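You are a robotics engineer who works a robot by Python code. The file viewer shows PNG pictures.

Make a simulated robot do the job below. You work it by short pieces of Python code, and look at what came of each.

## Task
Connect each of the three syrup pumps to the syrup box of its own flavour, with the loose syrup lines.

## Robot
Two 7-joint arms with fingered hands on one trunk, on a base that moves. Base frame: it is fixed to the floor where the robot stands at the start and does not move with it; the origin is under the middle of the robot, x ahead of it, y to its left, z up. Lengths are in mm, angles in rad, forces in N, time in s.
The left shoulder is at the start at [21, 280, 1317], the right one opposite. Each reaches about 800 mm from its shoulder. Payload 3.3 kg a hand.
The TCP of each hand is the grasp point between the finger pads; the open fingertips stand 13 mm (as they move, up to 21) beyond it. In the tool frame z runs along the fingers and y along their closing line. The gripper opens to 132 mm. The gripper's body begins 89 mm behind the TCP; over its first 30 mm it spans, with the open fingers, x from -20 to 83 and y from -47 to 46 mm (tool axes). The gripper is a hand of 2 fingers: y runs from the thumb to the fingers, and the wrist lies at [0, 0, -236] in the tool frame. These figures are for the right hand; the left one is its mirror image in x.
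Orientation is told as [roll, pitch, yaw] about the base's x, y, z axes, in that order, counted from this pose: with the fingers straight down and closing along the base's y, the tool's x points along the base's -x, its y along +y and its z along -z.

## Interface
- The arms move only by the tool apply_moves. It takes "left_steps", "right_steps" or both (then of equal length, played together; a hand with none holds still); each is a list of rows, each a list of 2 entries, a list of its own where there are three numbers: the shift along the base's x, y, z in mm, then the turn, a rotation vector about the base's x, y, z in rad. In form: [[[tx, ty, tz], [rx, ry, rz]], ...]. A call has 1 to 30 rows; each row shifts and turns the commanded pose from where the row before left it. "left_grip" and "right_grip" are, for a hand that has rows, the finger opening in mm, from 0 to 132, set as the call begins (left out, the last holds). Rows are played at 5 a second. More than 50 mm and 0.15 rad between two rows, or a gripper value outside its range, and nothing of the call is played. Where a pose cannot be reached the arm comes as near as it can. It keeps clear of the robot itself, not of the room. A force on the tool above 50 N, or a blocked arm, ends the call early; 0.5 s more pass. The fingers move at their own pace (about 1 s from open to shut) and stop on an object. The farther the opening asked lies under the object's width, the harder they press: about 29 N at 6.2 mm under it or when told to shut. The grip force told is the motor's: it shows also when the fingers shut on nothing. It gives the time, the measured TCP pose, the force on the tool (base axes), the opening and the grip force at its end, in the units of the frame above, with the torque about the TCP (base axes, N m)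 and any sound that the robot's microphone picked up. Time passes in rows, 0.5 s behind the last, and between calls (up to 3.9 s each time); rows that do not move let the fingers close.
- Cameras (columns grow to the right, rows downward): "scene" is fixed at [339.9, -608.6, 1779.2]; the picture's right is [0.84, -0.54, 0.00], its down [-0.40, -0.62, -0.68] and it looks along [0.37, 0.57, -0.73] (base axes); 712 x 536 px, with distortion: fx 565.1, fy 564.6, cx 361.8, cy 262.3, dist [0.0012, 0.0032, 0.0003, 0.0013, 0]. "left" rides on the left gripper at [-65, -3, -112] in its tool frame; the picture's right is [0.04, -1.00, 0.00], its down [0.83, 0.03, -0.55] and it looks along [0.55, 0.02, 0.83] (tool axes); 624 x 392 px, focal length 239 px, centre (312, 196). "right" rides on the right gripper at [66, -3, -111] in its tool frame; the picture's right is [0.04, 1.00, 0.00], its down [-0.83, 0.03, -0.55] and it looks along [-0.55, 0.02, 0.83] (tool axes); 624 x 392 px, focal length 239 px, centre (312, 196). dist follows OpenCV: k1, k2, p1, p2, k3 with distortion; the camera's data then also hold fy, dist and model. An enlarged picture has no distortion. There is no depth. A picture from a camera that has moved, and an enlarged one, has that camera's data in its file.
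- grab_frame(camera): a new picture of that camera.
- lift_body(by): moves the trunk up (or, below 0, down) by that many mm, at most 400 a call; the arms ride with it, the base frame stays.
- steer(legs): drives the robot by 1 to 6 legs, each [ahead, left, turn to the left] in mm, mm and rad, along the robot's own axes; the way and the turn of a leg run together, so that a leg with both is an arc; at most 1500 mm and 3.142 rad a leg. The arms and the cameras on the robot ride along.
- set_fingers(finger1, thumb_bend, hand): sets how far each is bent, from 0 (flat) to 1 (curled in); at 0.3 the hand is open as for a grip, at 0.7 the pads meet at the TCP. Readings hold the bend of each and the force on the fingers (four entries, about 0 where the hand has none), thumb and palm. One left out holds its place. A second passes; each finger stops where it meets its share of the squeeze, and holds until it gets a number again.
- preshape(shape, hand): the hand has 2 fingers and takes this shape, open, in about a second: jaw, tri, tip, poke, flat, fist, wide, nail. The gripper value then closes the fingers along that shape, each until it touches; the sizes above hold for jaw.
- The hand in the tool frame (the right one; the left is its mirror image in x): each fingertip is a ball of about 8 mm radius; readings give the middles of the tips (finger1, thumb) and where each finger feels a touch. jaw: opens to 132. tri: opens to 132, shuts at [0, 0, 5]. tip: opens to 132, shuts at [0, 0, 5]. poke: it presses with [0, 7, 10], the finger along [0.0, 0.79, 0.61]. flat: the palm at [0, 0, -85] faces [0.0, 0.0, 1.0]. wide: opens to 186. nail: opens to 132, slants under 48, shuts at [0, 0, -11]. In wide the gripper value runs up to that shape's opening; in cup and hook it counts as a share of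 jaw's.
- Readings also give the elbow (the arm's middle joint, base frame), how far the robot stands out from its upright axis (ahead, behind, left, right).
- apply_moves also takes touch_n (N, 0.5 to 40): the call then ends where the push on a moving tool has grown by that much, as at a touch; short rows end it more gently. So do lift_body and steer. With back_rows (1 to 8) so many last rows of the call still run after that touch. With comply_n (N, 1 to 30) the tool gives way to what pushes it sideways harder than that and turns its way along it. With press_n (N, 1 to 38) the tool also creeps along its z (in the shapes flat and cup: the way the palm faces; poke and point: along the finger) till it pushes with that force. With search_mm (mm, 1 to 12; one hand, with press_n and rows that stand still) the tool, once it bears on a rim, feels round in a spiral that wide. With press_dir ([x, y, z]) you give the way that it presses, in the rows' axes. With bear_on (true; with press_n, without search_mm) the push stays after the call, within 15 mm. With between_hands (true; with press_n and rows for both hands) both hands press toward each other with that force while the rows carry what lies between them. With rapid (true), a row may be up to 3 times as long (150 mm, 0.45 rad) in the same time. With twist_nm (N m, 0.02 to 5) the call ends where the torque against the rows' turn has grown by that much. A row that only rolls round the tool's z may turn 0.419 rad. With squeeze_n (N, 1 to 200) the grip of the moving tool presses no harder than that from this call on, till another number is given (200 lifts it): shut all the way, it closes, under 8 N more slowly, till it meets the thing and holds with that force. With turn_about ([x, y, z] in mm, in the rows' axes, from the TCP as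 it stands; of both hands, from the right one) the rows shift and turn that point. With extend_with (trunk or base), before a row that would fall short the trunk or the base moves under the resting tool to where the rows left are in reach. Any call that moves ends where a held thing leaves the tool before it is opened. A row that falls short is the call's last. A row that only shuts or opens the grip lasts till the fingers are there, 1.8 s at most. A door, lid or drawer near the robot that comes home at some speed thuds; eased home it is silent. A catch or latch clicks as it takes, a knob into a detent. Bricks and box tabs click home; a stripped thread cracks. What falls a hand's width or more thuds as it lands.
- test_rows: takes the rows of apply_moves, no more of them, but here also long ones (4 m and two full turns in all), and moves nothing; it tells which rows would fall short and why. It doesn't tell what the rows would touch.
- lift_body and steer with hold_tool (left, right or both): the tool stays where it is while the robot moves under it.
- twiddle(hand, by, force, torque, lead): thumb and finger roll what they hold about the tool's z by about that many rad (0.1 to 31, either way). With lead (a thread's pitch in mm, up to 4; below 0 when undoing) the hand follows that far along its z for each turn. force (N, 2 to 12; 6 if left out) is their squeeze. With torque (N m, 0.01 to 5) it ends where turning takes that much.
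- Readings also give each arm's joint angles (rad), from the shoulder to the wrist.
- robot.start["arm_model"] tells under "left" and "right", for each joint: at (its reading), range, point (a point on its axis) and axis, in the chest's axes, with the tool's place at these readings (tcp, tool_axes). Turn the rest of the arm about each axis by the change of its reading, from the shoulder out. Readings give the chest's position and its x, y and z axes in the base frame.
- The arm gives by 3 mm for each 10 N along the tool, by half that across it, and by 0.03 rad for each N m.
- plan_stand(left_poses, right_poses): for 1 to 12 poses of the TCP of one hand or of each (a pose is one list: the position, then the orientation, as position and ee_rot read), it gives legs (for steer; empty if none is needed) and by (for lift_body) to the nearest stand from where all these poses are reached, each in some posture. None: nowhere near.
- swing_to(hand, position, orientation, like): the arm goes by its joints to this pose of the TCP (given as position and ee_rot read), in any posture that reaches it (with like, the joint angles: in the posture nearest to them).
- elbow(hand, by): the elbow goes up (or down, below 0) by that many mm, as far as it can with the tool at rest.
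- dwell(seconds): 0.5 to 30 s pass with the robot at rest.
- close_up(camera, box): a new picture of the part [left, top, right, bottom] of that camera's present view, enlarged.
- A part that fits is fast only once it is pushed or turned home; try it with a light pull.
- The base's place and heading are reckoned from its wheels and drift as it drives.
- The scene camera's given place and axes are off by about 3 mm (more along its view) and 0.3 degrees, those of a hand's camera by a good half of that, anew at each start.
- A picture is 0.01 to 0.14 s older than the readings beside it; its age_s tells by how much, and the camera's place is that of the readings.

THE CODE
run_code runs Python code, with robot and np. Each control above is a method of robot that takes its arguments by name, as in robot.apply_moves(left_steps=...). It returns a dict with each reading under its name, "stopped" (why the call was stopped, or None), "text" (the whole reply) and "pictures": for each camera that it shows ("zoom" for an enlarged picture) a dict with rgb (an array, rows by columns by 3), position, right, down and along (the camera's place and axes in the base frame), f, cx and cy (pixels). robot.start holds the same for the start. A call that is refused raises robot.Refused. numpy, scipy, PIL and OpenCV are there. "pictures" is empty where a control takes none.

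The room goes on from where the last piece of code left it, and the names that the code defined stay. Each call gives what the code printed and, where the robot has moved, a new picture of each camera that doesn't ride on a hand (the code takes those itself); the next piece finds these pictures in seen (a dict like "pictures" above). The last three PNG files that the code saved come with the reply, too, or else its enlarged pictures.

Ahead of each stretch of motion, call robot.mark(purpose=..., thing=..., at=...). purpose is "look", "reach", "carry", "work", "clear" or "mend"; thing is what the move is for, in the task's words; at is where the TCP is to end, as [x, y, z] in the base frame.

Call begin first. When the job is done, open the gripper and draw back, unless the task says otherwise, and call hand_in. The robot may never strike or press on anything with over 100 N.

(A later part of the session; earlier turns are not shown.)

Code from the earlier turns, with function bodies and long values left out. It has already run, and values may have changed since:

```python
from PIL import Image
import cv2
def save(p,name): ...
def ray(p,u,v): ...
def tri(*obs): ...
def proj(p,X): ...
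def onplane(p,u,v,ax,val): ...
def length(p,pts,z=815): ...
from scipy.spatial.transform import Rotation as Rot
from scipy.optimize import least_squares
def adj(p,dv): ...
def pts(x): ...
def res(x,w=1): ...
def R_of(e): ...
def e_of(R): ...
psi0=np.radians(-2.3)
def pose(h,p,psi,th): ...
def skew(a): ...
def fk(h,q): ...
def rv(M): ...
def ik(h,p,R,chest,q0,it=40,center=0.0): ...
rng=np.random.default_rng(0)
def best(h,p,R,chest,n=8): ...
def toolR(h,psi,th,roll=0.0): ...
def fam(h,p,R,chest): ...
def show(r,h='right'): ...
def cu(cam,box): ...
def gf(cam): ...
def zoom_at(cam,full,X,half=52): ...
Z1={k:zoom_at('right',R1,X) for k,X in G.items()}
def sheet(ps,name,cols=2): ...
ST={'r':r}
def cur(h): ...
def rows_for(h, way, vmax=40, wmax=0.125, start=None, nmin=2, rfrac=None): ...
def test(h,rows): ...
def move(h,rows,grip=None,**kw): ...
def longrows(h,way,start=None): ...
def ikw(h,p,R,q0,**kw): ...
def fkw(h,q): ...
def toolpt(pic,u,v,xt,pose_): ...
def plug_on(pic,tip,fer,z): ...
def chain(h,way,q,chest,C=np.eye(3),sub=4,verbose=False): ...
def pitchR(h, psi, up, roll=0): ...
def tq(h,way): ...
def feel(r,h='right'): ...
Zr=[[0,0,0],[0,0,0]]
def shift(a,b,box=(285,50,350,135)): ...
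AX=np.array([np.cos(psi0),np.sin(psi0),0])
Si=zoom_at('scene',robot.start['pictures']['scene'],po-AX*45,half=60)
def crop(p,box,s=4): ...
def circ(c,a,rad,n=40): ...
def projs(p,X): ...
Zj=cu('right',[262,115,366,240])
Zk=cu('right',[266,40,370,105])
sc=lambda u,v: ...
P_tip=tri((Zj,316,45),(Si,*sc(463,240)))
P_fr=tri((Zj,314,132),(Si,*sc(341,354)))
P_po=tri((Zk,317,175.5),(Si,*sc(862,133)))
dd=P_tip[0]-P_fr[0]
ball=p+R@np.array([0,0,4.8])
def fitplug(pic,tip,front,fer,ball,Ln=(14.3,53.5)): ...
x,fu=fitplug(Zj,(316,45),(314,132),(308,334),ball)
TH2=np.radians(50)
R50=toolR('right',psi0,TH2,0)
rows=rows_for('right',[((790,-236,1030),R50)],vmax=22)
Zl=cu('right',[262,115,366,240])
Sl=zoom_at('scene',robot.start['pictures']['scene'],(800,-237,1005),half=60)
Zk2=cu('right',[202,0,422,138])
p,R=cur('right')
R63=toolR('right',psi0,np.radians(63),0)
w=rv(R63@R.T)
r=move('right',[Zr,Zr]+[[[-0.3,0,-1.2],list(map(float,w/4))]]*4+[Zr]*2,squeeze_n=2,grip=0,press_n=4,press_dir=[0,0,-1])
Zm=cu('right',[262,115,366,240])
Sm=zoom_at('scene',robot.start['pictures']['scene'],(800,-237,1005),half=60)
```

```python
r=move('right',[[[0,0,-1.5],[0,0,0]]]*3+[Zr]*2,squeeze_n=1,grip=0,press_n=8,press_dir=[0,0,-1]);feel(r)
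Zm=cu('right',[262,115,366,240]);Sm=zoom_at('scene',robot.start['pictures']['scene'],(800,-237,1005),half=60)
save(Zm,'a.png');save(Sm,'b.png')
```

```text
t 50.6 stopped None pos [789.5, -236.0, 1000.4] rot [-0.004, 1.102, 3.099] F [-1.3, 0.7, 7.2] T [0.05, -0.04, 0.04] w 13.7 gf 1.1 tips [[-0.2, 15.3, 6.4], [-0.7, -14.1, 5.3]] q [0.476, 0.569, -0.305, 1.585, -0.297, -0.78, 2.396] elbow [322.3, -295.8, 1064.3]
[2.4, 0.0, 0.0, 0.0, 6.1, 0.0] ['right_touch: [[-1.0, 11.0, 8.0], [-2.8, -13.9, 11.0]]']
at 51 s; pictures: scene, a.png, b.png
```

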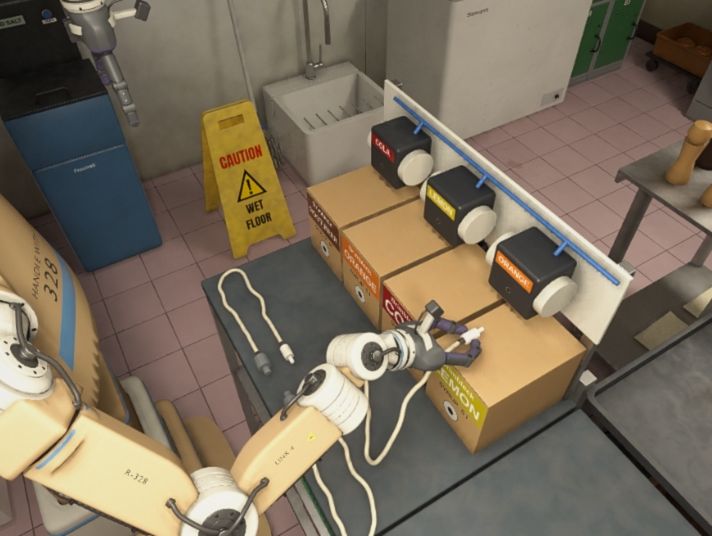

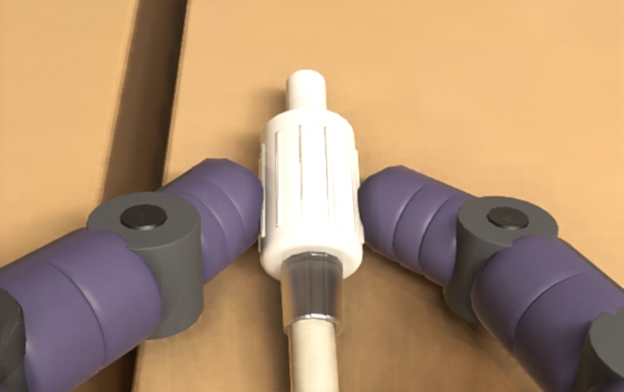

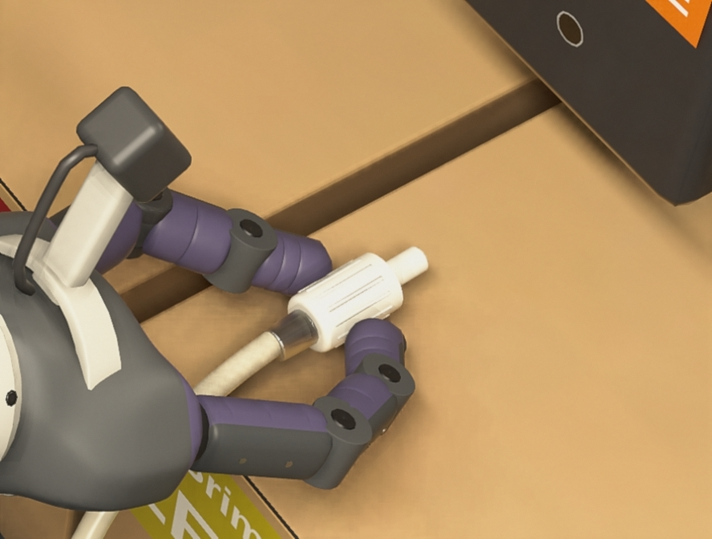

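```python
r=move('right',[[[0,0,1.5],[0,0,0]],Zr,Zr,Zr],squeeze_n=28,grip=0);feel(r)
Zn=cu('right',[262,115,366,240]);REF63=(Zn,cur('right'))
robot.mark(purpose='carry',thing='white plug of the rear line to the orange pump',at=[812,-237,1075])
r=move('right',rows_for('right',[((794,-236.5,1035),R63),((808,-236.5,1075),R63)],vmax=14));feel(r)
Zo=cu('right',[262,115,366,240]);So=zoom_at('scene',robot.start['pictures']['scene'],(835,-237,1075),half=60)
Ro=gf('right');Zp=zoom_at('right',Ro,(862,-238,1074))
sheet([Zn,Zo,Zp,Ro],'a.png');save(So,'b.png')
```

```text
t 51.5 stopped None pos [789.3, -237.2, 1001.0] rot [-0.011, 1.107, 3.095] F [0.6, 1.0, 3.4] T [0.04, -0.03, 0.02] w 14.0 gf 28.1 tips [[0.2, 14.5, 4.2], [-0.3, -13.2, 4.2]] q [0.473, 0.569, -0.304, 1.585, -0.293, -0.775, 2.395] elbow [322.3, -295.8, 1064.3]
[25.1, 0.0, 0.0, 0.0, 27.8, 0.1] ['right_touch: [[0.2, 9.0, 4.3], [-0.5, -8.3, 4.9]]']
t 53.3 stopped None pos [806.5, -237.1, 1074.4] rot [0.008, 1.097, 3.102] F [-0.7, 0.1, -0.9] T [0.0, -0.05, 0.0] w 13.0 gf 12.7 tips [[-0.2, 15.3, 4.4], [-0.9, -13.9, 3.9]] q [0.654, 0.531, -0.201, 1.595, -0.574, -0.941, 2.503] elbow [359.7, -289.9, 1090.4]
[12.0, 0.1, 0.0, 0.0, 11.8, 0.0] ['right_touch: [[0.4, 9.8, 4.8], [0.2, -8.4, 4.7]]']
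at 54 s; pictures: scene, a.png, b.png
```

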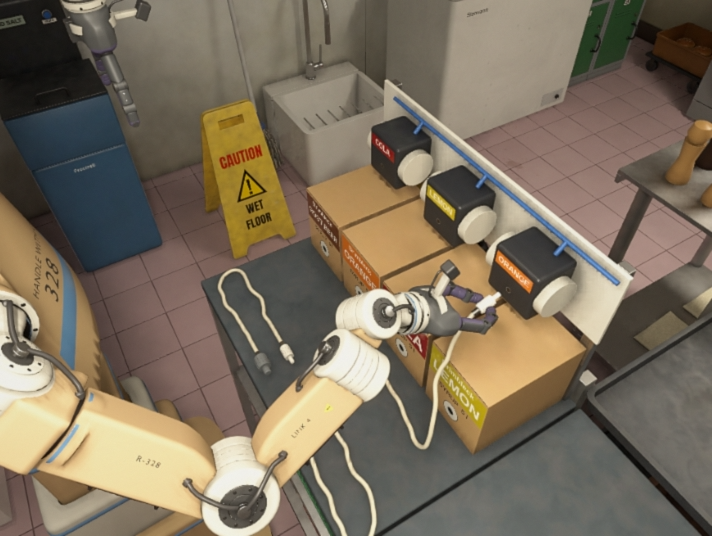

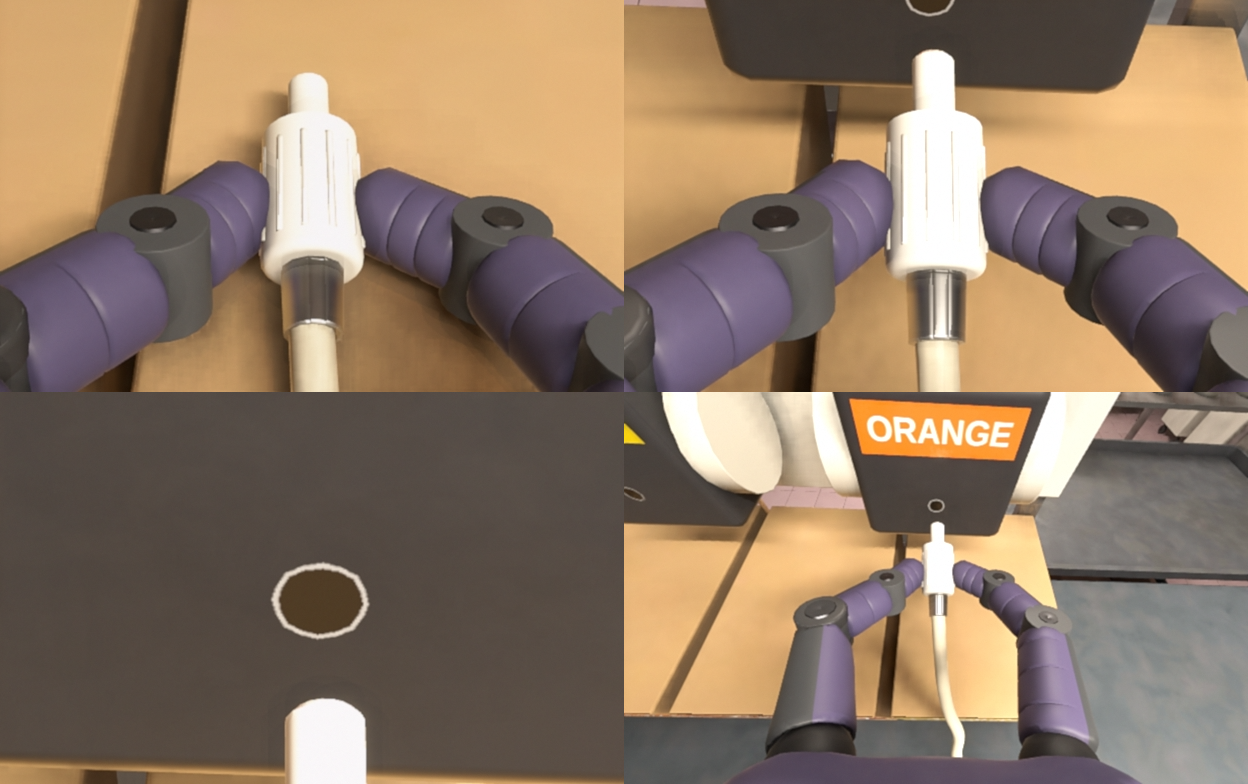

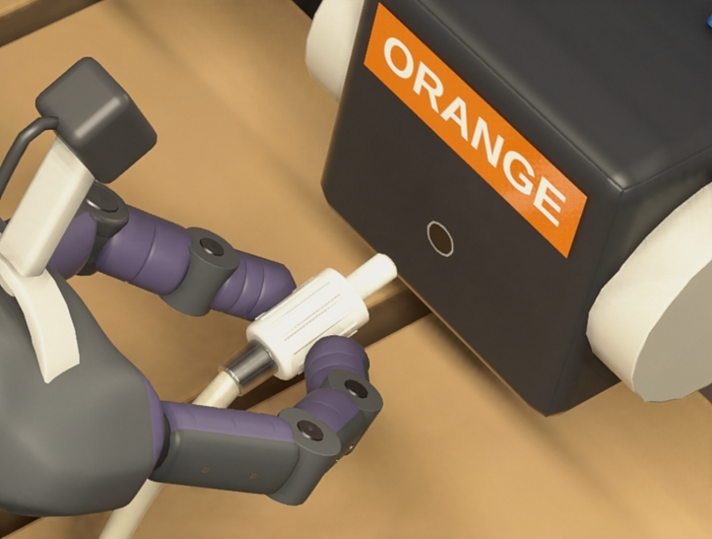

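```python
from scipy.ndimage import map_coordinates, gaussian_filter
WH=dict(rn=4.1,Ln=14.0,rb=8.9,Lb=28.0,rf=5.0,Lf=11.5)
def axis_of(x): return np.array([np.cos(x[4])*np.cos(x[3]),np.cos(x[4])*np.sin(x[3]),np.sin(x[4])])
def hulls(pic,x,M,off=(0,0)):
    a=axis_of(x);T=x[:3];N=48
    parts=[[(0,M['rn']-.8),(.8,M['rn']),(M['Ln'],M['rn'])],[(M['Ln'],M['rb']-.3),(M['Ln']+.4,M['rb']),(M['Ln']+M['Lb']-1.5,M['rb']),(M['Ln']+M['Lb'],M['rb']-1.5)],[(M['Ln']+M['Lb'],M['rf']),(M['Ln']+M['Lb']+M['Lf'],M['rf'])]]
    out=[]
    for pr in parts:
        P=np.vstack([projs(pic,circ(T-a*s,a,rad,N)) for s,rad in pr])+off
        out.append(cv2.convexHull(P.astype(np.float32))[:,0,:])
    return out
def overlay(pic,x,M,off=(0,0),s=2,pts=None,box=None):
    im=cv2.resize(pic['rgb'],None,fx=s,fy=s,interpolation=cv2.INTER_CUBIC).copy()
    for H in hulls(pic,x,M,off):cv2.polylines(im,[np.round(((H+.5)*s-.5)*16).astype(np.int32)],True,(0,255,0),1,cv2.LINE_AA,4)
    if pts is not None:
        for u,v in pts:cv2.circle(im,(int((u+.5)*s),int((v+.5)*s)),1,(255,0,0),-1)
    if box is not None:im=im[box[1]*s:box[3]*s,box[0]*s:box[2]*s]
    return im
def white_edges(pic,x,M,off=(0,0),far=14):
    rgb=pic['rgb'].astype(np.float32);B=gaussian_filter(rgb.min(2),0.7)
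    purple=(rgb[...,2]>rgb[...,1]+8)&(rgb[...,2]>rgb[...,0]-5)&(rgb[...,1]<170)
    purple=cv2.dilate(cv2.morphologyEx(purple.astype(np.uint8),cv2.MORPH_OPEN,np.ones((3,3))),np.ones((7,7)))>0
    Hs=hulls(pic,x,M,off);pts=[];lab=[]
    for k in(0,1):
        H=Hs[k];c=H.mean(0)
        for a,b in zip(H,np.roll(H,-1,0)):
            L=np.linalg.norm(b-a)
            if L<1e-3:continue
            n=np.array([(b-a)[1],-(b-a)[0]])/L
            if n@(a-c)<0:n=-n
            for t in np.arange(rng.uniform(0,3),L,3):
                p=a+(b-a)*t/L
                if any(cv2.pointPolygonTest(Hs[j],tuple(map(float,p)),True)>-3 for j in range(3) if j!=k):continue
                ss=np.arange(-far,far+.1,.25);Q=p+np.outer(ss,n)
                v=map_coordinates(B,[Q[:,1],Q[:,0]],order=1,mode='nearest');g=v[:-6]-v[6:];i=np.argmax(g)
                q=Q[i+3]
                if g[i]<14 or not(0<=q[1]<B.shape[0]-1 and 0<=q[0]<B.shape[1]-1) or purple[int(q[1]),int(q[0])]:continue
                pts.append(q);lab.append(k)
    return np.array(pts),np.array(lab)
def hdist(H,P):
    return np.array([cv2.pointPolygonTest(H,(float(u),float(v)),True) for u,v in P])
def fit_model(views,x0,M,edges=white_edges,prior=None,free=(),fars=(14,7,4),verbose=True):
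    x=np.array(x0,float);M=dict(M)
    for far in fars:
        E=[edges(p,x,M,o,far) for p,o in views]
        def f(y):
            MM=dict(M,**dict(zip(free,y[5:])));rr=[]
            for (p,o),(P,lab) in zip(views,E):
                Hs=hulls(p,y[:5],MM,o)
                for k in(0,1):rr.append(hdist(Hs[k],P[lab==k]))
            if prior is not None:rr.append(prior(y[:5]))
            return np.concatenate(rr)
        y0=np.r_[x,[M[k] for k in free]];sc_=np.r_[.05,.05,.05,.002,.002,[.05]*len(free)]
        s=least_squares(lambda d:f(y0+d*sc_),np.zeros(len(y0)),loss='cauchy',f_scale=0.8,jac=lambda d:np.array([(f(y0+(d+e)*sc_)-f(y0+(d-e)*sc_))/2 for e in np.eye(len(y0))]).T,max_nfev=25)
        y=y0+s.x*sc_;x=y[:5];M.update(zip(free,y[5:]))
    if verbose:print('tip',x[:3],'yaw,pitch',np.degrees(x[3:5]),'med res',np.median(abs(s.fun)).round(2),len(s.fun),{k:round(float(M[k]),2) for k in free})
    return x,M,E
def ring(pic,u,v,R=70,thr=None):
    g=pic['rgb'].min(2).astype(float);yy,xx=np.mgrid[:g.shape[0],:g.shape[1]];m=np.hypot(xx-u,yy-v)<R
    thr=thr or (np.median(g[m])+g[m].max())/2;b=m&(g>thr);P=np.c_[xx[b],yy[b]].astype(np.float32)
    return cv2.fitEllipse(P)
e1=ring(Zk,317,175);e2=ring(Zp,320,209,62);e3=ring(So,440,238,26);print(e1,e2,e3)
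PO,rs=tri((Zk,*e1[0]),(Zp,*e2[0]),(Z1['po'],300,197.5));print(PO,rs,tri((Zk,*e1[0]),(Zp,*e2[0])))
for p_,e in((Zk,e1),(Zp,e2),(So,e3)):print('ring d',max(e[1])/p_['f']*((PO-p_['position'])@p_['along']))
print('with scene',tri((Zp,*e2[0]),(So,*e3[0])))
# sizes from the level plug
p,R=REF63[1];bl=p+R@np.array([0,0,4.2])
def pinch(bl,w=3,dz=0):
    def f(x):
        a=axis_of(x);v=bl+[0,0,dz]-x[:3];return (v-(v@a)*a)*[w,0.1,w]
    return f
x1,M1,E=fit_model([(Zn,(0,0))],np.r_[bl+[31,-1,1],-0.03,0],WH,prior=lambda x:np.r_[pinch(bl,5,1)(x),x[4]*300],free=('rn','Ln','rb','Lb'))
Image.fromarray(overlay(Zn,x1,M1,s=3,pts=E[0][0],box=(200,40,420,360))).save('a.png')
```

```text
((316.20025634765625, 175.46493530273438), (66.31707763671875, 92.91288757324219), 90.36932373046875) ((319.8457336425781, 208.56207275390625), (70.74800872802734, 90.2288589477539), 91.39561462402344) ((439.8324279785156, 238.41183471679688), (19.458173751831055, 36.426910400390625), 149.77597045898438)
[ 863.14 -238.64 1073.08] [2.0, 1.4, 3.4] (array([ 858.68, -238.57, 1075.28]), [0.3, 0.3])
ring d 9.824887947359729
ring d 9.92780391608281
ring d 9.999592448014887
with scene (array([ 863.1 , -238.94, 1071.86]), [0.4, 0.4])
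tip [ 820.08 -237.75 1000.11] yaw,pitch [-0.49 -0.02] med res 0.42 115 {'rn': 3.5, 'Ln': 14.15, 'rb': 8.58, 'Lb': 27.46}
at 54 s; pictures: a.png
```

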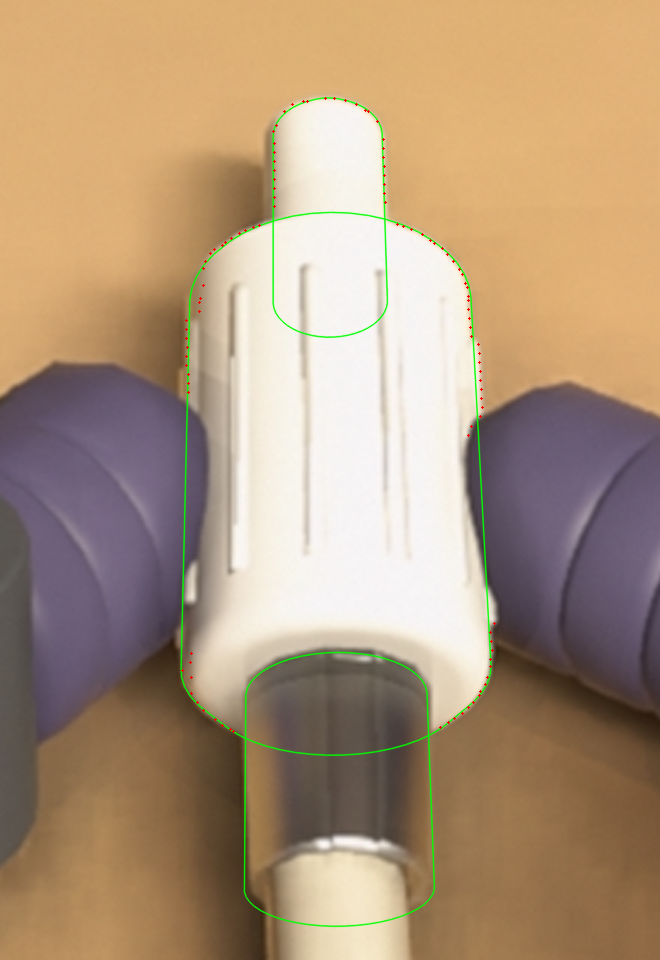

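```python
WH=dict(rn=3.9,Ln=14.3,rb=8.8,Lb=28.0,rf=4.9,Lf=11.5)
PO=tri((Zp,*e2[0]),(So,*e3[0]))[0];o,dv=ray(Zp,*e2[0]);PO=o+dv*((PO-o)@dv);print(PO)
offS=np.array(e3[0])-proj(So,PO);print(offS)
p,R=cur('right');bl=p+R@np.array([0,0,4.2]);print(bl)
x2,M2,E=fit_model([(Zo,(0,0)),(So,offS)],np.r_[bl+[29,-1,6],-0.03,0.25],WH)
x3,M3,E3=fit_model([(Zo,(0,0))],x2,WH)
x3,M3,E3=fit_model([(Zo,(0,0)),(So,offS)],x2,WH,free=('rn','Ln','rb','Lb'))
a=axis_of(x2);v=bl-x2[:3];print('pinch along',v@a,'off',v-(v@a)*a,'tip->port',PO-x2[:3])
sheet([overlay(Zo,x2,WH,s=3,pts=E[0][0],box=(200,20,420,360)),overlay(So,x2,WH,offS,s=3,pts=E[1][0],box=(200,200,470,420))],'a.png')
```

```text
[ 862.85 -239.1  1071.59]
[ 1.   -2.65]
[ 810.23 -237.28 1072.48]
tip [ 843.12 -239.28 1074.15] yaw,pitch [ 0.08 16.75] med res 0.68 204 {}
tip [ 843.6  -239.22 1073.65] yaw,pitch [ 0.86 16.66] med res 0.52 122 {}
tip [ 843.37 -239.27 1073.98] yaw,pitch [ 0.01 15.62] med res 0.53 213 {'rn': 3.81, 'Ln': 14.79, 'rb': 8.88, 'Lb': 29.25}
pinch along -31.967875626658557 off [-2.27  2.04  7.55] tip->port [19.73  0.18 -2.56]
at 54 s; pictures: a.png
```

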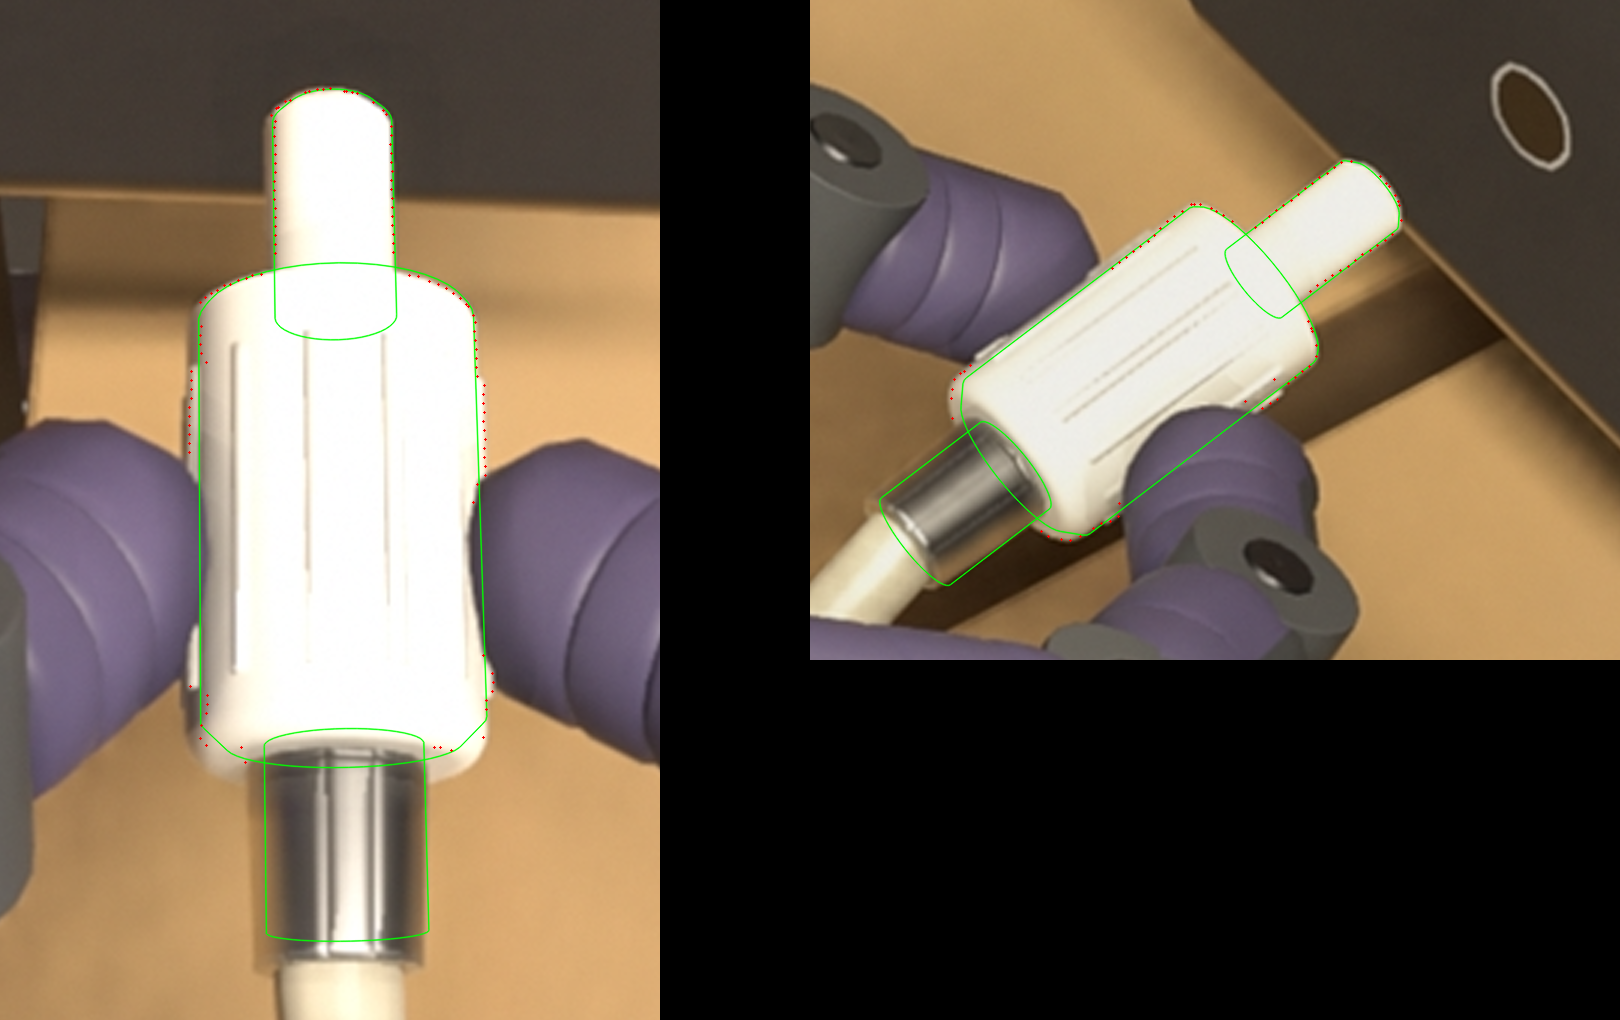

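```python
def align_target(h,x,port,gap,nrm_psi,pitch_goal=0.0,dz=0.0):
    p,R=cur(h);a=axis_of(x);n=np.array([np.cos(nrm_psi),np.sin(nrm_psi),0]);g=n*np.cos(pitch_goal)+np.array([0,0,np.sin(pitch_goal)])
    ax=np.cross(a,g);dR=Rot.from_rotvec(ax/np.linalg.norm(ax)*np.arcsin(np.linalg.norm(ax))).as_matrix()
    return dR,port-n*gap+[0,0,dz]
# work in the hand camera's frame: scale the fit about the camera so that the axis passes the pinch
cam=Zo['position'];k=0.958
xs=np.r_[cam+(x3[:3]-cam)*k,x3[3:]];POh=cam+(PO-cam)*k;a=axis_of(xs);v=bl-xs[:3];print(xs,POh,v@a,v-(v@a)*a)
WH=dict(rn=3.65,Ln=14.15,rb=8.5,Lb=28.0,rf=4.8,Lf=11.3)
dR,goal=align_target('right',xs,POh,7,psi0,dz=-0.5)
p,R=cur('right');pt=goal-dR@(xs[:3]-p);Rt=dR@R;print(pt,e_of(Rt))
rows=rows_for('right',[(pt,Rt)],vmax=8,wmax=0.06)
test('right',rows+[[list(AX*24),[0,0,0]]])
robot.mark(purpose='carry',thing='white plug of the rear line to the orange pump',at=list(map(float,pt)))
r=move('right',rows,grip=0,squeeze_n=44);feel(r)
SC=robot.start['pictures']['scene']
Zo2=cu('right',[262,105,366,240]);So2=zoom_at('scene',SC,(835,-237,1075),half=60);Zp2=cu('right',[260,100,364,165])
sheet([Zo2,Zp2],'a.png');save(So2,'b.png')
```

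```text
[ 838.92 -238.92 1078.56    0.      0.27] [ 857.58 -238.76 1076.28] -29.263688078886016 [-0.5   1.65  1.8 ]
[ 818.35 -235.38 1080.51] [0.02 0.82 3.07]
7 every row is in reach
right fingertips at the last pose, as now bent (base frame): [[847.0, -251.0, 1076.0], [848.0, -222.0, 1076.0]]
t 58.9 stopped None pos [819.8, -236.0, 1079.3] rot [0.017, 0.822, 3.072] F [-0.2, -0.3, -0.2] T [-0.01, -0.02, 0.03] w 13.1 gf 13.0 tips [[-0.2, 15.3, 4.4], [-0.9, -13.9, 3.9]] q [0.953, 0.354, -0.045, 1.262, -0.988, -1.222, 2.581] elbow [425.3, -249.4, 1133.4]
[12.9, 0.1, 0.1, 0.1, 13.0, 0.0] ['right_touch: [[-0.2, 11.1, 5.1], [-0.4, -8.0, 3.6]]']
at 59 s; pictures: scene, a.png, b.png
```

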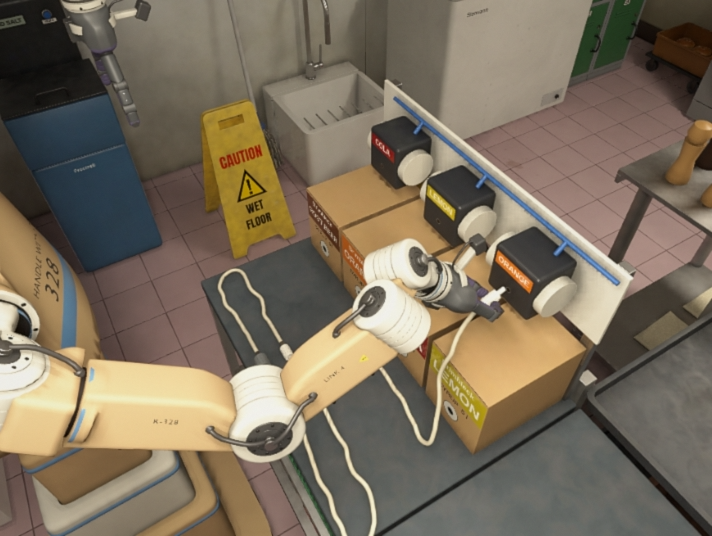

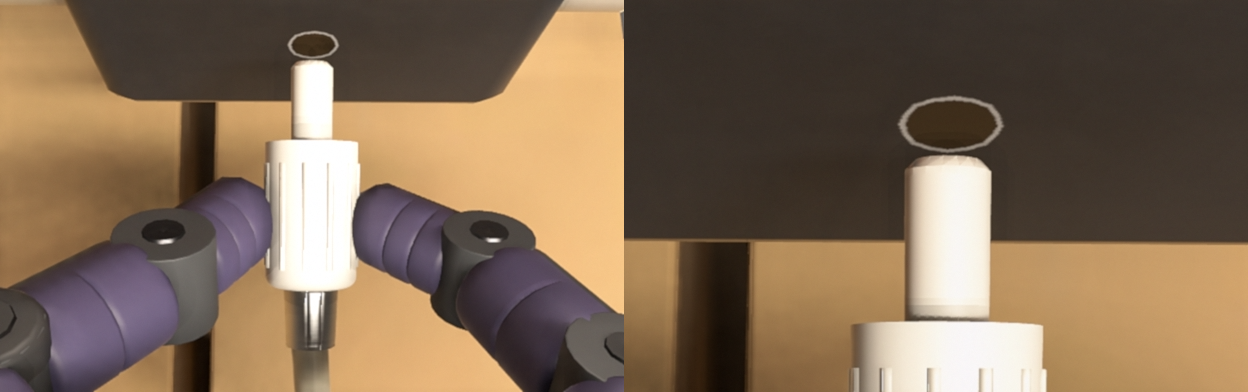

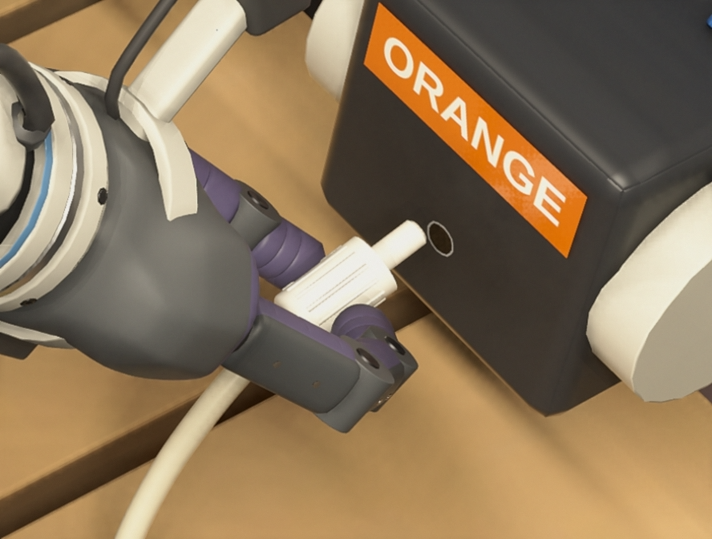

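```python
e4=ring(Zp2,327,124,58) if False else None
def ring2(pic,u,v,a,b):
    # bright thin ring: brightest point along rays from the centre
    g=gaussian_filter(pic['rgb'].min(2).astype(float),0.6);P=[]
    for t in np.linspace(0,2*np.pi,72,endpoint=False):
        s=np.linspace(.75,1.2,46);X=u+a*s*np.cos(t);Y=v+b*s*np.sin(t);val=map_coordinates(g,[Y,X],order=1);i=val.argmax()
        if 3<i<42:P.append((X[i],Y[i]))
    return cv2.fitEllipse(np.array(P,np.float32)),len(P)
e4,n=ring2(Zp2,327,124,49,26);print(e4,n)
print(tri((Zk,*e1[0]),(Zp,*e2[0]),(Zp2,*e4[0])))
o,dv=ray(Zp2,*e4[0]);dist=9.55*Zp2['f']/max(e4[1])/(dv@Zp2['along']);PO2=o+dv*dist;print('port by ring size',PO2)
offS=np.array(e3[0])-proj(So2,PO2)
p,R=cur('right');bl=p+R@np.array([0,0,4.2]);print('ball',bl)
x4,M4,E=fit_model([(Zo2,(0,0)),(So2,offS)],np.r_[bl+[28,-2,8],-0.04,0.3],WH)
x5,M5,E5=fit_model([(Zo2,(0,0)),(So2,offS)],x4,WH,free=('rn','Ln','rb','Lb'))
x6,M6,E6=fit_model([(Zo2,(0,0))],x4,WH)
for x in(x4,x5,x6):
    a=axis_of(x);v=bl-x[:3];print('pinch along',v@a,'off',v-(v@a)*a,'tip->port',PO2-x[:3])
sheet([overlay(Zo2,x4,WH,s=3,pts=E[0][0],box=(200,20,420,360)),overlay(So2,x4,WH,offS,s=3,pts=E[1][0],box=(240,180,470,380))],'a.png')
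```

```text
((326.4503479003906, 123.8984146118164), (52.31222915649414, 97.32420349121094), 88.71239471435547) 70
(array([ 858.57, -238.76, 1075.42]), [0.5, 0.1, 0.4])
port by ring size [ 858.21 -239.1  1076.07]
ball [ 822.86 -236.29 1076.44]
tip [ 848.64 -238.22 1085.46] yaw,pitch [-2.5  22.64] med res 0.65 220 {}
tip [ 849.39 -238.33 1084.49] yaw,pitch [-2.9 21. ] med res 0.38 216 {'rn': 3.66, 'Ln': 14.67, 'rb': 8.77, 'Lb': 27.7}
tip [ 848.56 -238.19 1085.92] yaw,pitch [-2.36 23.29] med res 0.58 149 {}
pinch along -27.321207491188105 off [-0.59  0.84  1.5 ] tip->port [ 9.56 -0.88 -9.39]
pinch along -27.7104281742201 off [-0.69  0.73  1.88] tip->port [ 8.82 -0.77 -8.41]
pinch along -27.39918146253245 off [-0.55  0.87  1.36] tip->port [ 9.65 -0.91 -9.85]
at 59 s; pictures: a.png
```

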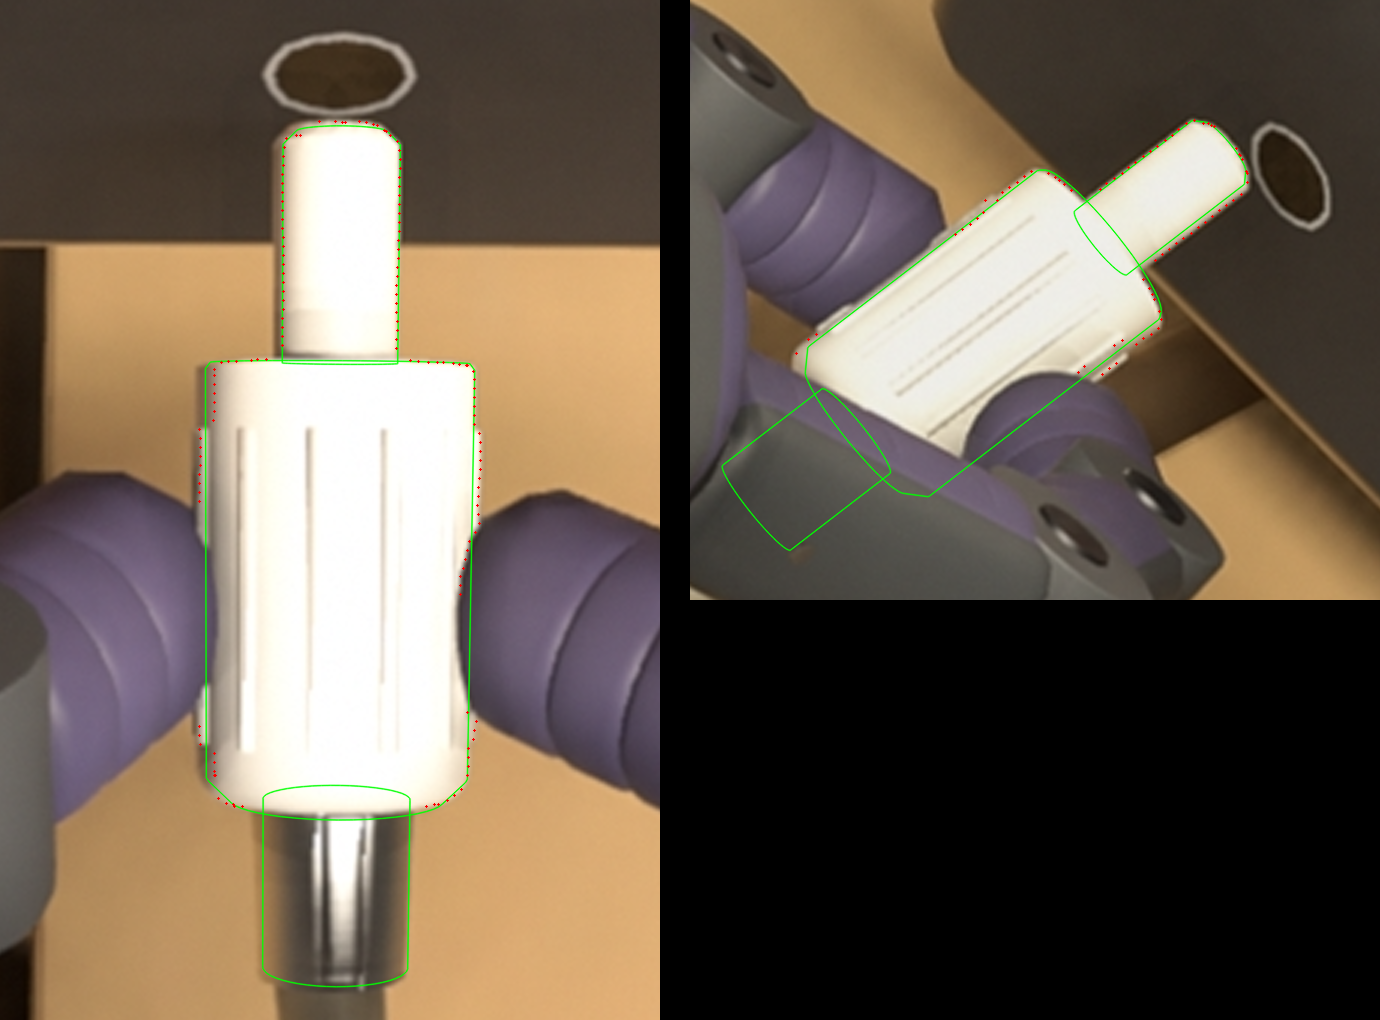

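```python
WH=dict(rn=3.7,Ln=14.5,rb=8.7,Lb=27.9,rf=4.8,Lf=11.3)
robot.mark(purpose='work',thing='white plug into the orange pump',at=[843,-238,1076])
r=move('right',[[[1,-0.4,-4],[0,0,0]],[[2.4,-0.4,-4.5],[0,0,0]],[[2.6,-0.2,-1.1],[0,0,0]]]);feel(r)
def look_white(h,PO_,e_scene,S_at,x0=None,name='a.png',ringpx=None):
    Zh_=cu(h,[262,105,366,240]);Sh=zoom_at('scene',SC,S_at,half=60);Zq=cu(h,[260,100,364,165])
    p,R=cur(h);bl=p+R@np.array([0,0,4.2])
    return Zh_,Sh,Zq,bl
Zo3,So3,Zp3,bl=look_white('right',PO2,e3,(835,-237,1075))
x7,M7,E=fit_model([(Zo3,(0,0)),(So3,offS)],np.r_[x5[:3]+[6,-1,-9.6],x5[3:]],WH)
print(proj(Zp3,PO2),'tip->port',PO2-x7[:3])
sheet([Zp3,overlay(So3,x7,WH,offS,s=3,pts=E[1][0],box=(280,180,488,330))],'a.png')
```

```text
t 60.2 stopped None pos [824.3, -235.9, 1069.1] rot [0.017, 0.822, 3.072] F [0.5, 0.3, -0.4] T [-0.01, -0.02, -0.03] w 13.3 gf 12.8 tips [[0.5, 13.8, 4.7], [-0.9, -13.9, 3.9]] q [0.948, 0.368, -0.089, 1.237, -0.925, -1.18, 2.553] elbow [420.4, -252.7, 1140.7]
[12.7, 0.0, 0.1, 0.1, 12.6, 0.0] ['right_touch: [[-0.5, 9.2, 5.1], [-0.3, -8.2, 4.5]]']
tip [ 854.8  -238.27 1075.13] yaw,pitch [-2.78 23.56] med res 0.54 222 {}
[334.41 120.58] tip->port [ 3.41 -0.83  0.94]
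at 61 s; pictures: scene, a.png
```

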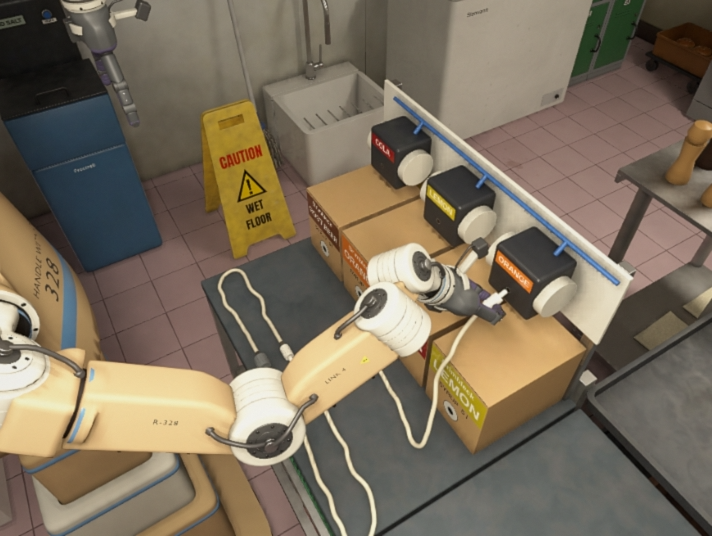

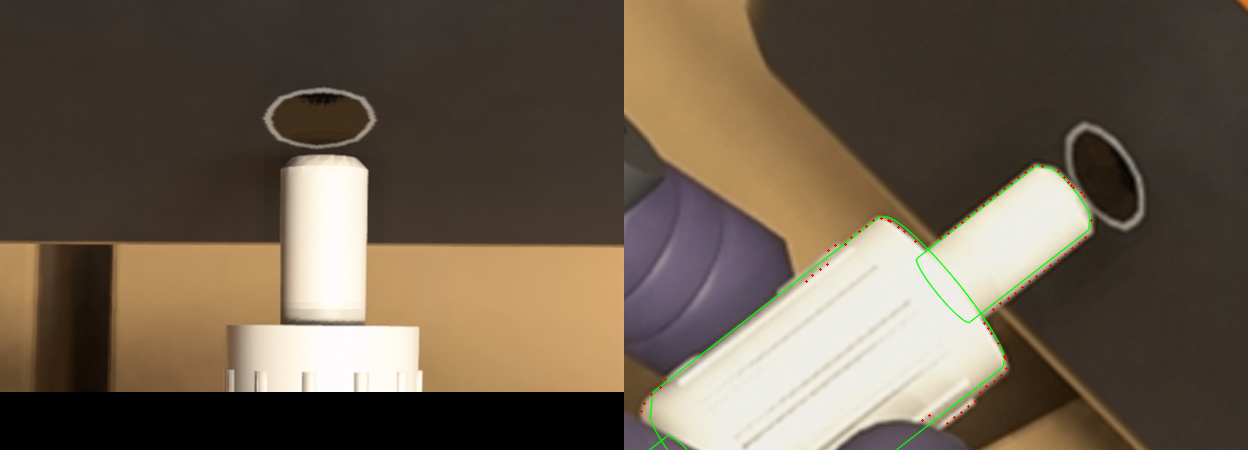

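```python
r=move('right',[[[2.2,0.3,0.8],[0,0,0]],[[2.2,0,0.6],[0,0,0]],[[1.8,-0.1,0.4],[0,0,0]]],touch_n=4);feel(r)
Zo3,So3,Zp3,bl=look_white('right',PO2,e3,(835,-237,1075))
sheet([Zp3,crop(So3,(280,180,488,330),3),Zo3],'a.png')
```

```text
t 62.1 stopped None pos [831.6, -236.7, 1072.2] rot [0.017, 0.82, 3.072] F [-1.7, -0.6, -1.3] T [-0.02, 0.0, -0.03] w 13.3 gf 20.4 tips [[0.5, 13.8, 4.7], [-0.9, -13.9, 3.9]] q [0.972, 0.368, -0.112, 1.196, -0.892, -1.166, 2.531] elbow [426.4, -251.4, 1142.5]
[13.5, 0.0, 0.1, 0.0, 13.3, 0.1] ['right_touch: [[0.1, 9.2, 5.4], [-0.4, -7.8, 4.3]]']
at 63 s; pictures: scene, a.png
```

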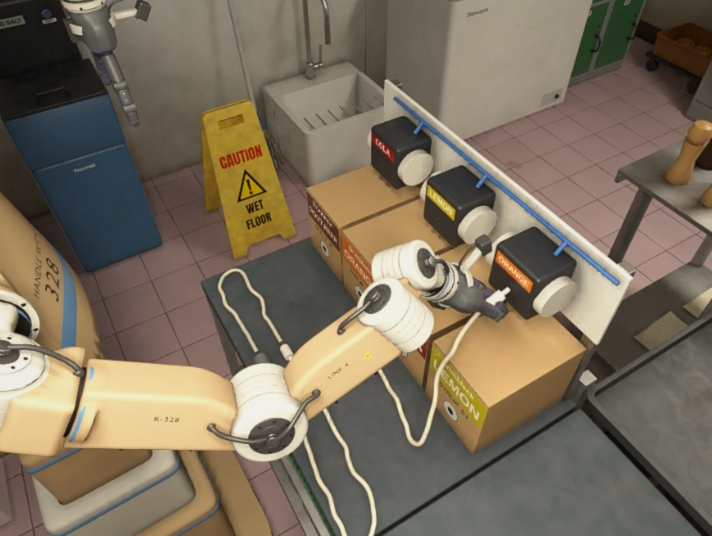

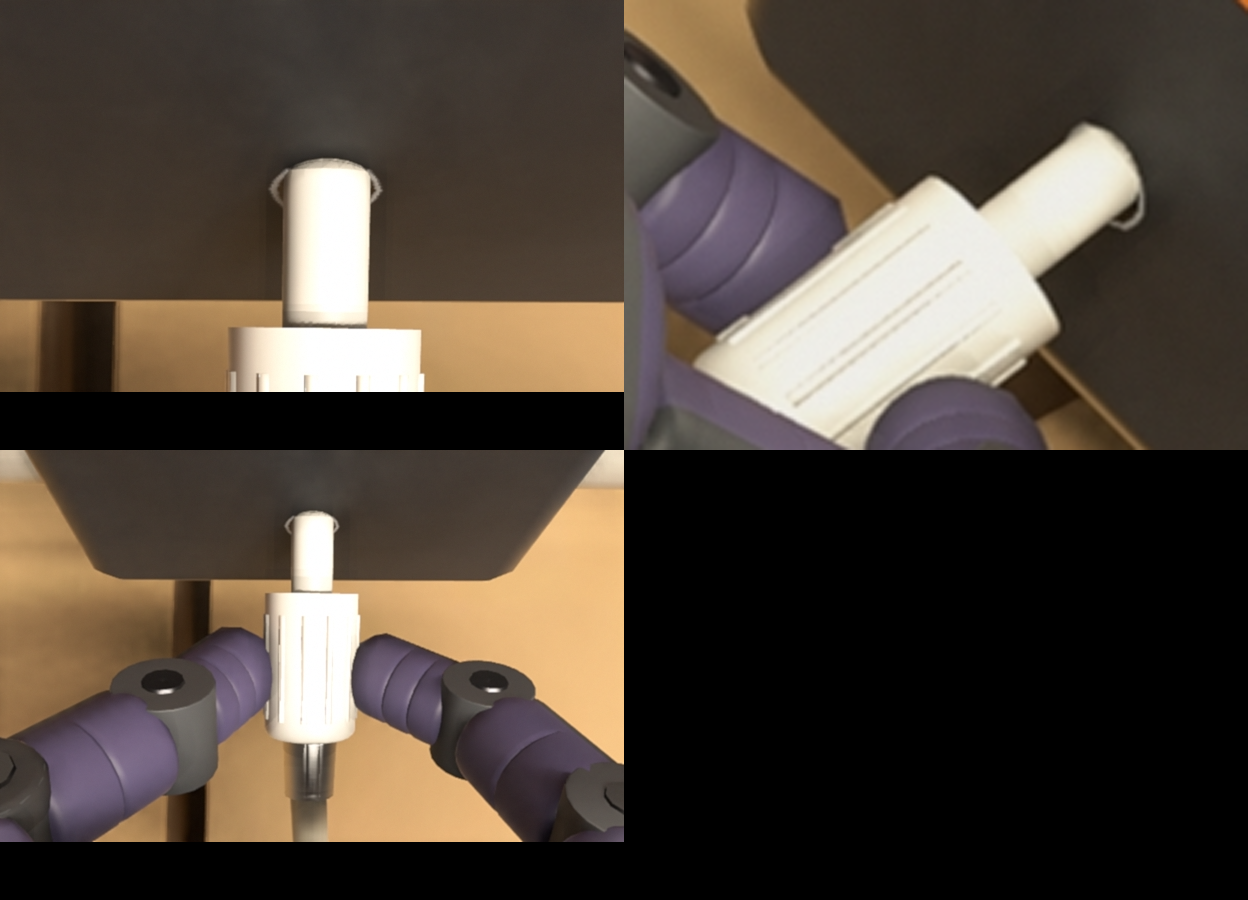

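```python
up=lambda z:[[0,0,z],[0,0,0]]
r=move('right',[up(-0.4),Zr,up(1),up(1.3),up(1.3),up(1.3),up(1.3)],press_n=6,press_dir=list(map(float,AX)));feel(r);print(r['text'].split('\n')[-3:])
Zo3,So3,Zp3,bl=look_white('right',PO2,e3,(835,-237,1075))
sheet([Zp3,crop(So3,(280,180,488,330),3),Zo3],'a.png')
```

```text
t 68.2 stopped None pos [830.8, -234.7, 1072.6] rot [0.02, 0.81, 3.074] F [-9.4, 1.4, -5.2] T [0.02, 0.1, 0.0] w 13.3 gf 29.1 tips [[0.5, 13.8, 4.7], [0.4, -13.3, 3.9]] q [0.986, 0.361, -0.105, 1.18, -0.902, -1.178, 2.525] elbow [425.2, -250.1, 1145.6]
[26.8, 0.1, 0.0, 0.0, 27.2, 0.0] ['right_touch: [[-0.1, 9.5, 3.9], [0.0, -7.2, 4.3]]']
['stands out: [687.0, 302.0, 392.0, 459.0]', 'chest position: [169.9, 129.8, 1274.0]', 'chest axes: [[0.9999, -0.0012, -0.0127], [0.0013, 1.0, 0.0011], [0.0127, -0.0011, 0.9999]]']
at 69 s; pictures: scene, a.png
```

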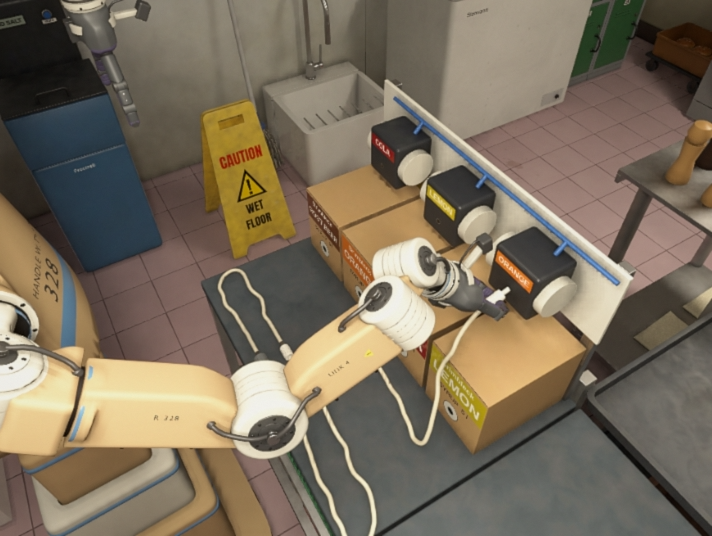

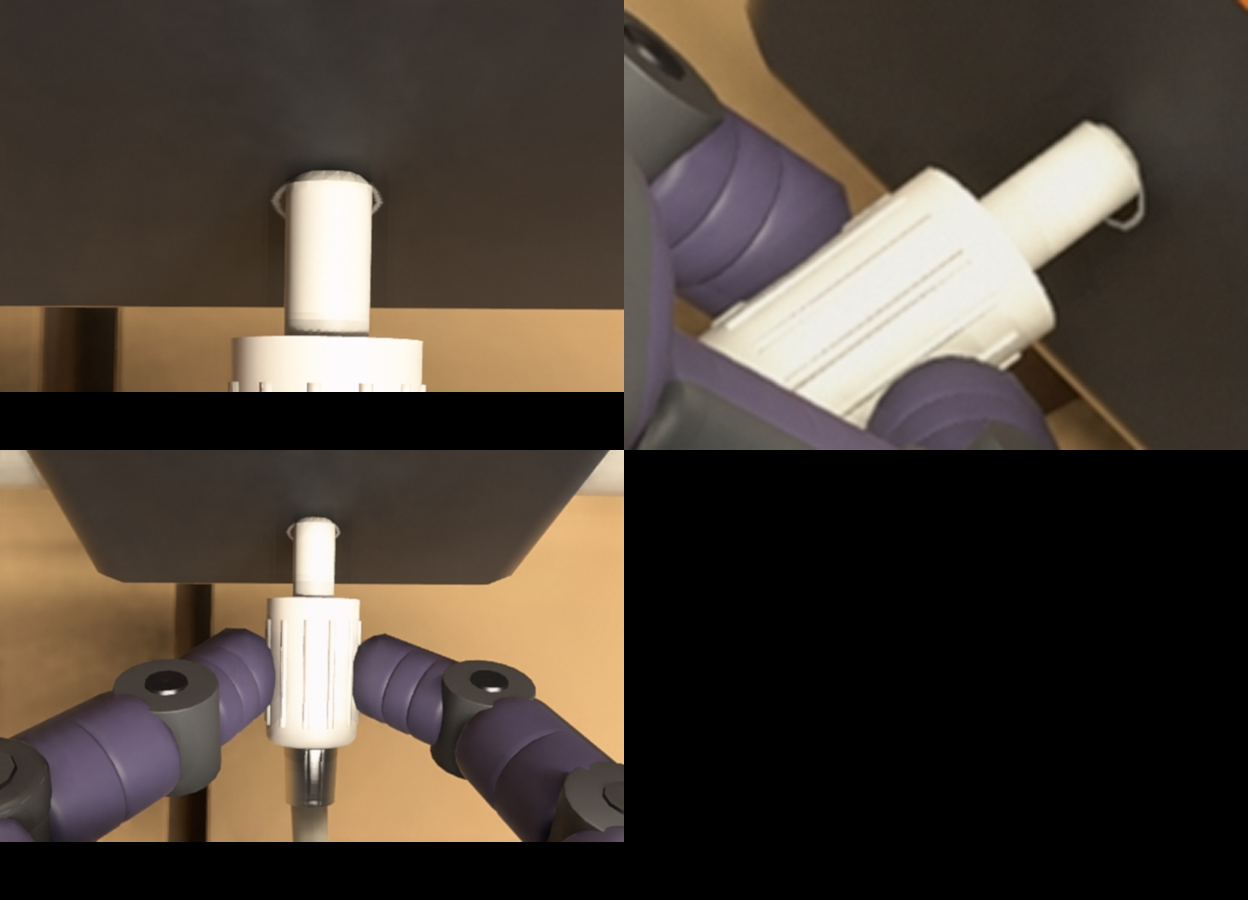

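```python
r=robot.dwell(seconds=0.5);ST['r']=r;show(r);feel(r)
Zo3,So3,Zp3,bl=look_white('right',PO2,e3,(835,-237,1075))
x7,M7,E=fit_model([(Zo3,(0,0)),(So3,offS)],np.r_[PO2+[1,0,1.3],-0.04,0.35],WH)
print('tip->port',PO2-x7[:3],bl)
sheet([Zp3,overlay(So3,x7,WH,offS,s=3,pts=E[1][0],box=(280,180,488,330))],'a.png')
```

```text
t 73.2 stopped None pos [830.9, -236.4, 1074.7] rot [0.019, 0.814, 3.076] F [-8.5, -0.1, -6.4] T [0.0, 0.1, 0.02] w 13.3 gf 28.9 tips [[0.5, 13.8, 4.7], [0.4, -13.3, 3.9]] q [0.988, 0.361, -0.105, 1.18, -0.901, -1.176, 2.525] elbow [425.6, -248.1, 1148.2]
[27.1, 0.0, 0.0, 0.1, 27.3, 0.0] ['right_touch: [[-0.5, 10.4, 5.0], [-0.1, -8.0, 3.9]]']
tip [ 858.9  -239.29 1079.38] yaw,pitch [-3.41 20.58] med res 0.54 201 {}
tip->port [-0.69  0.19 -3.3 ] [ 833.94 -236.68 1071.82]
at 74 s; pictures: scene, a.png
```

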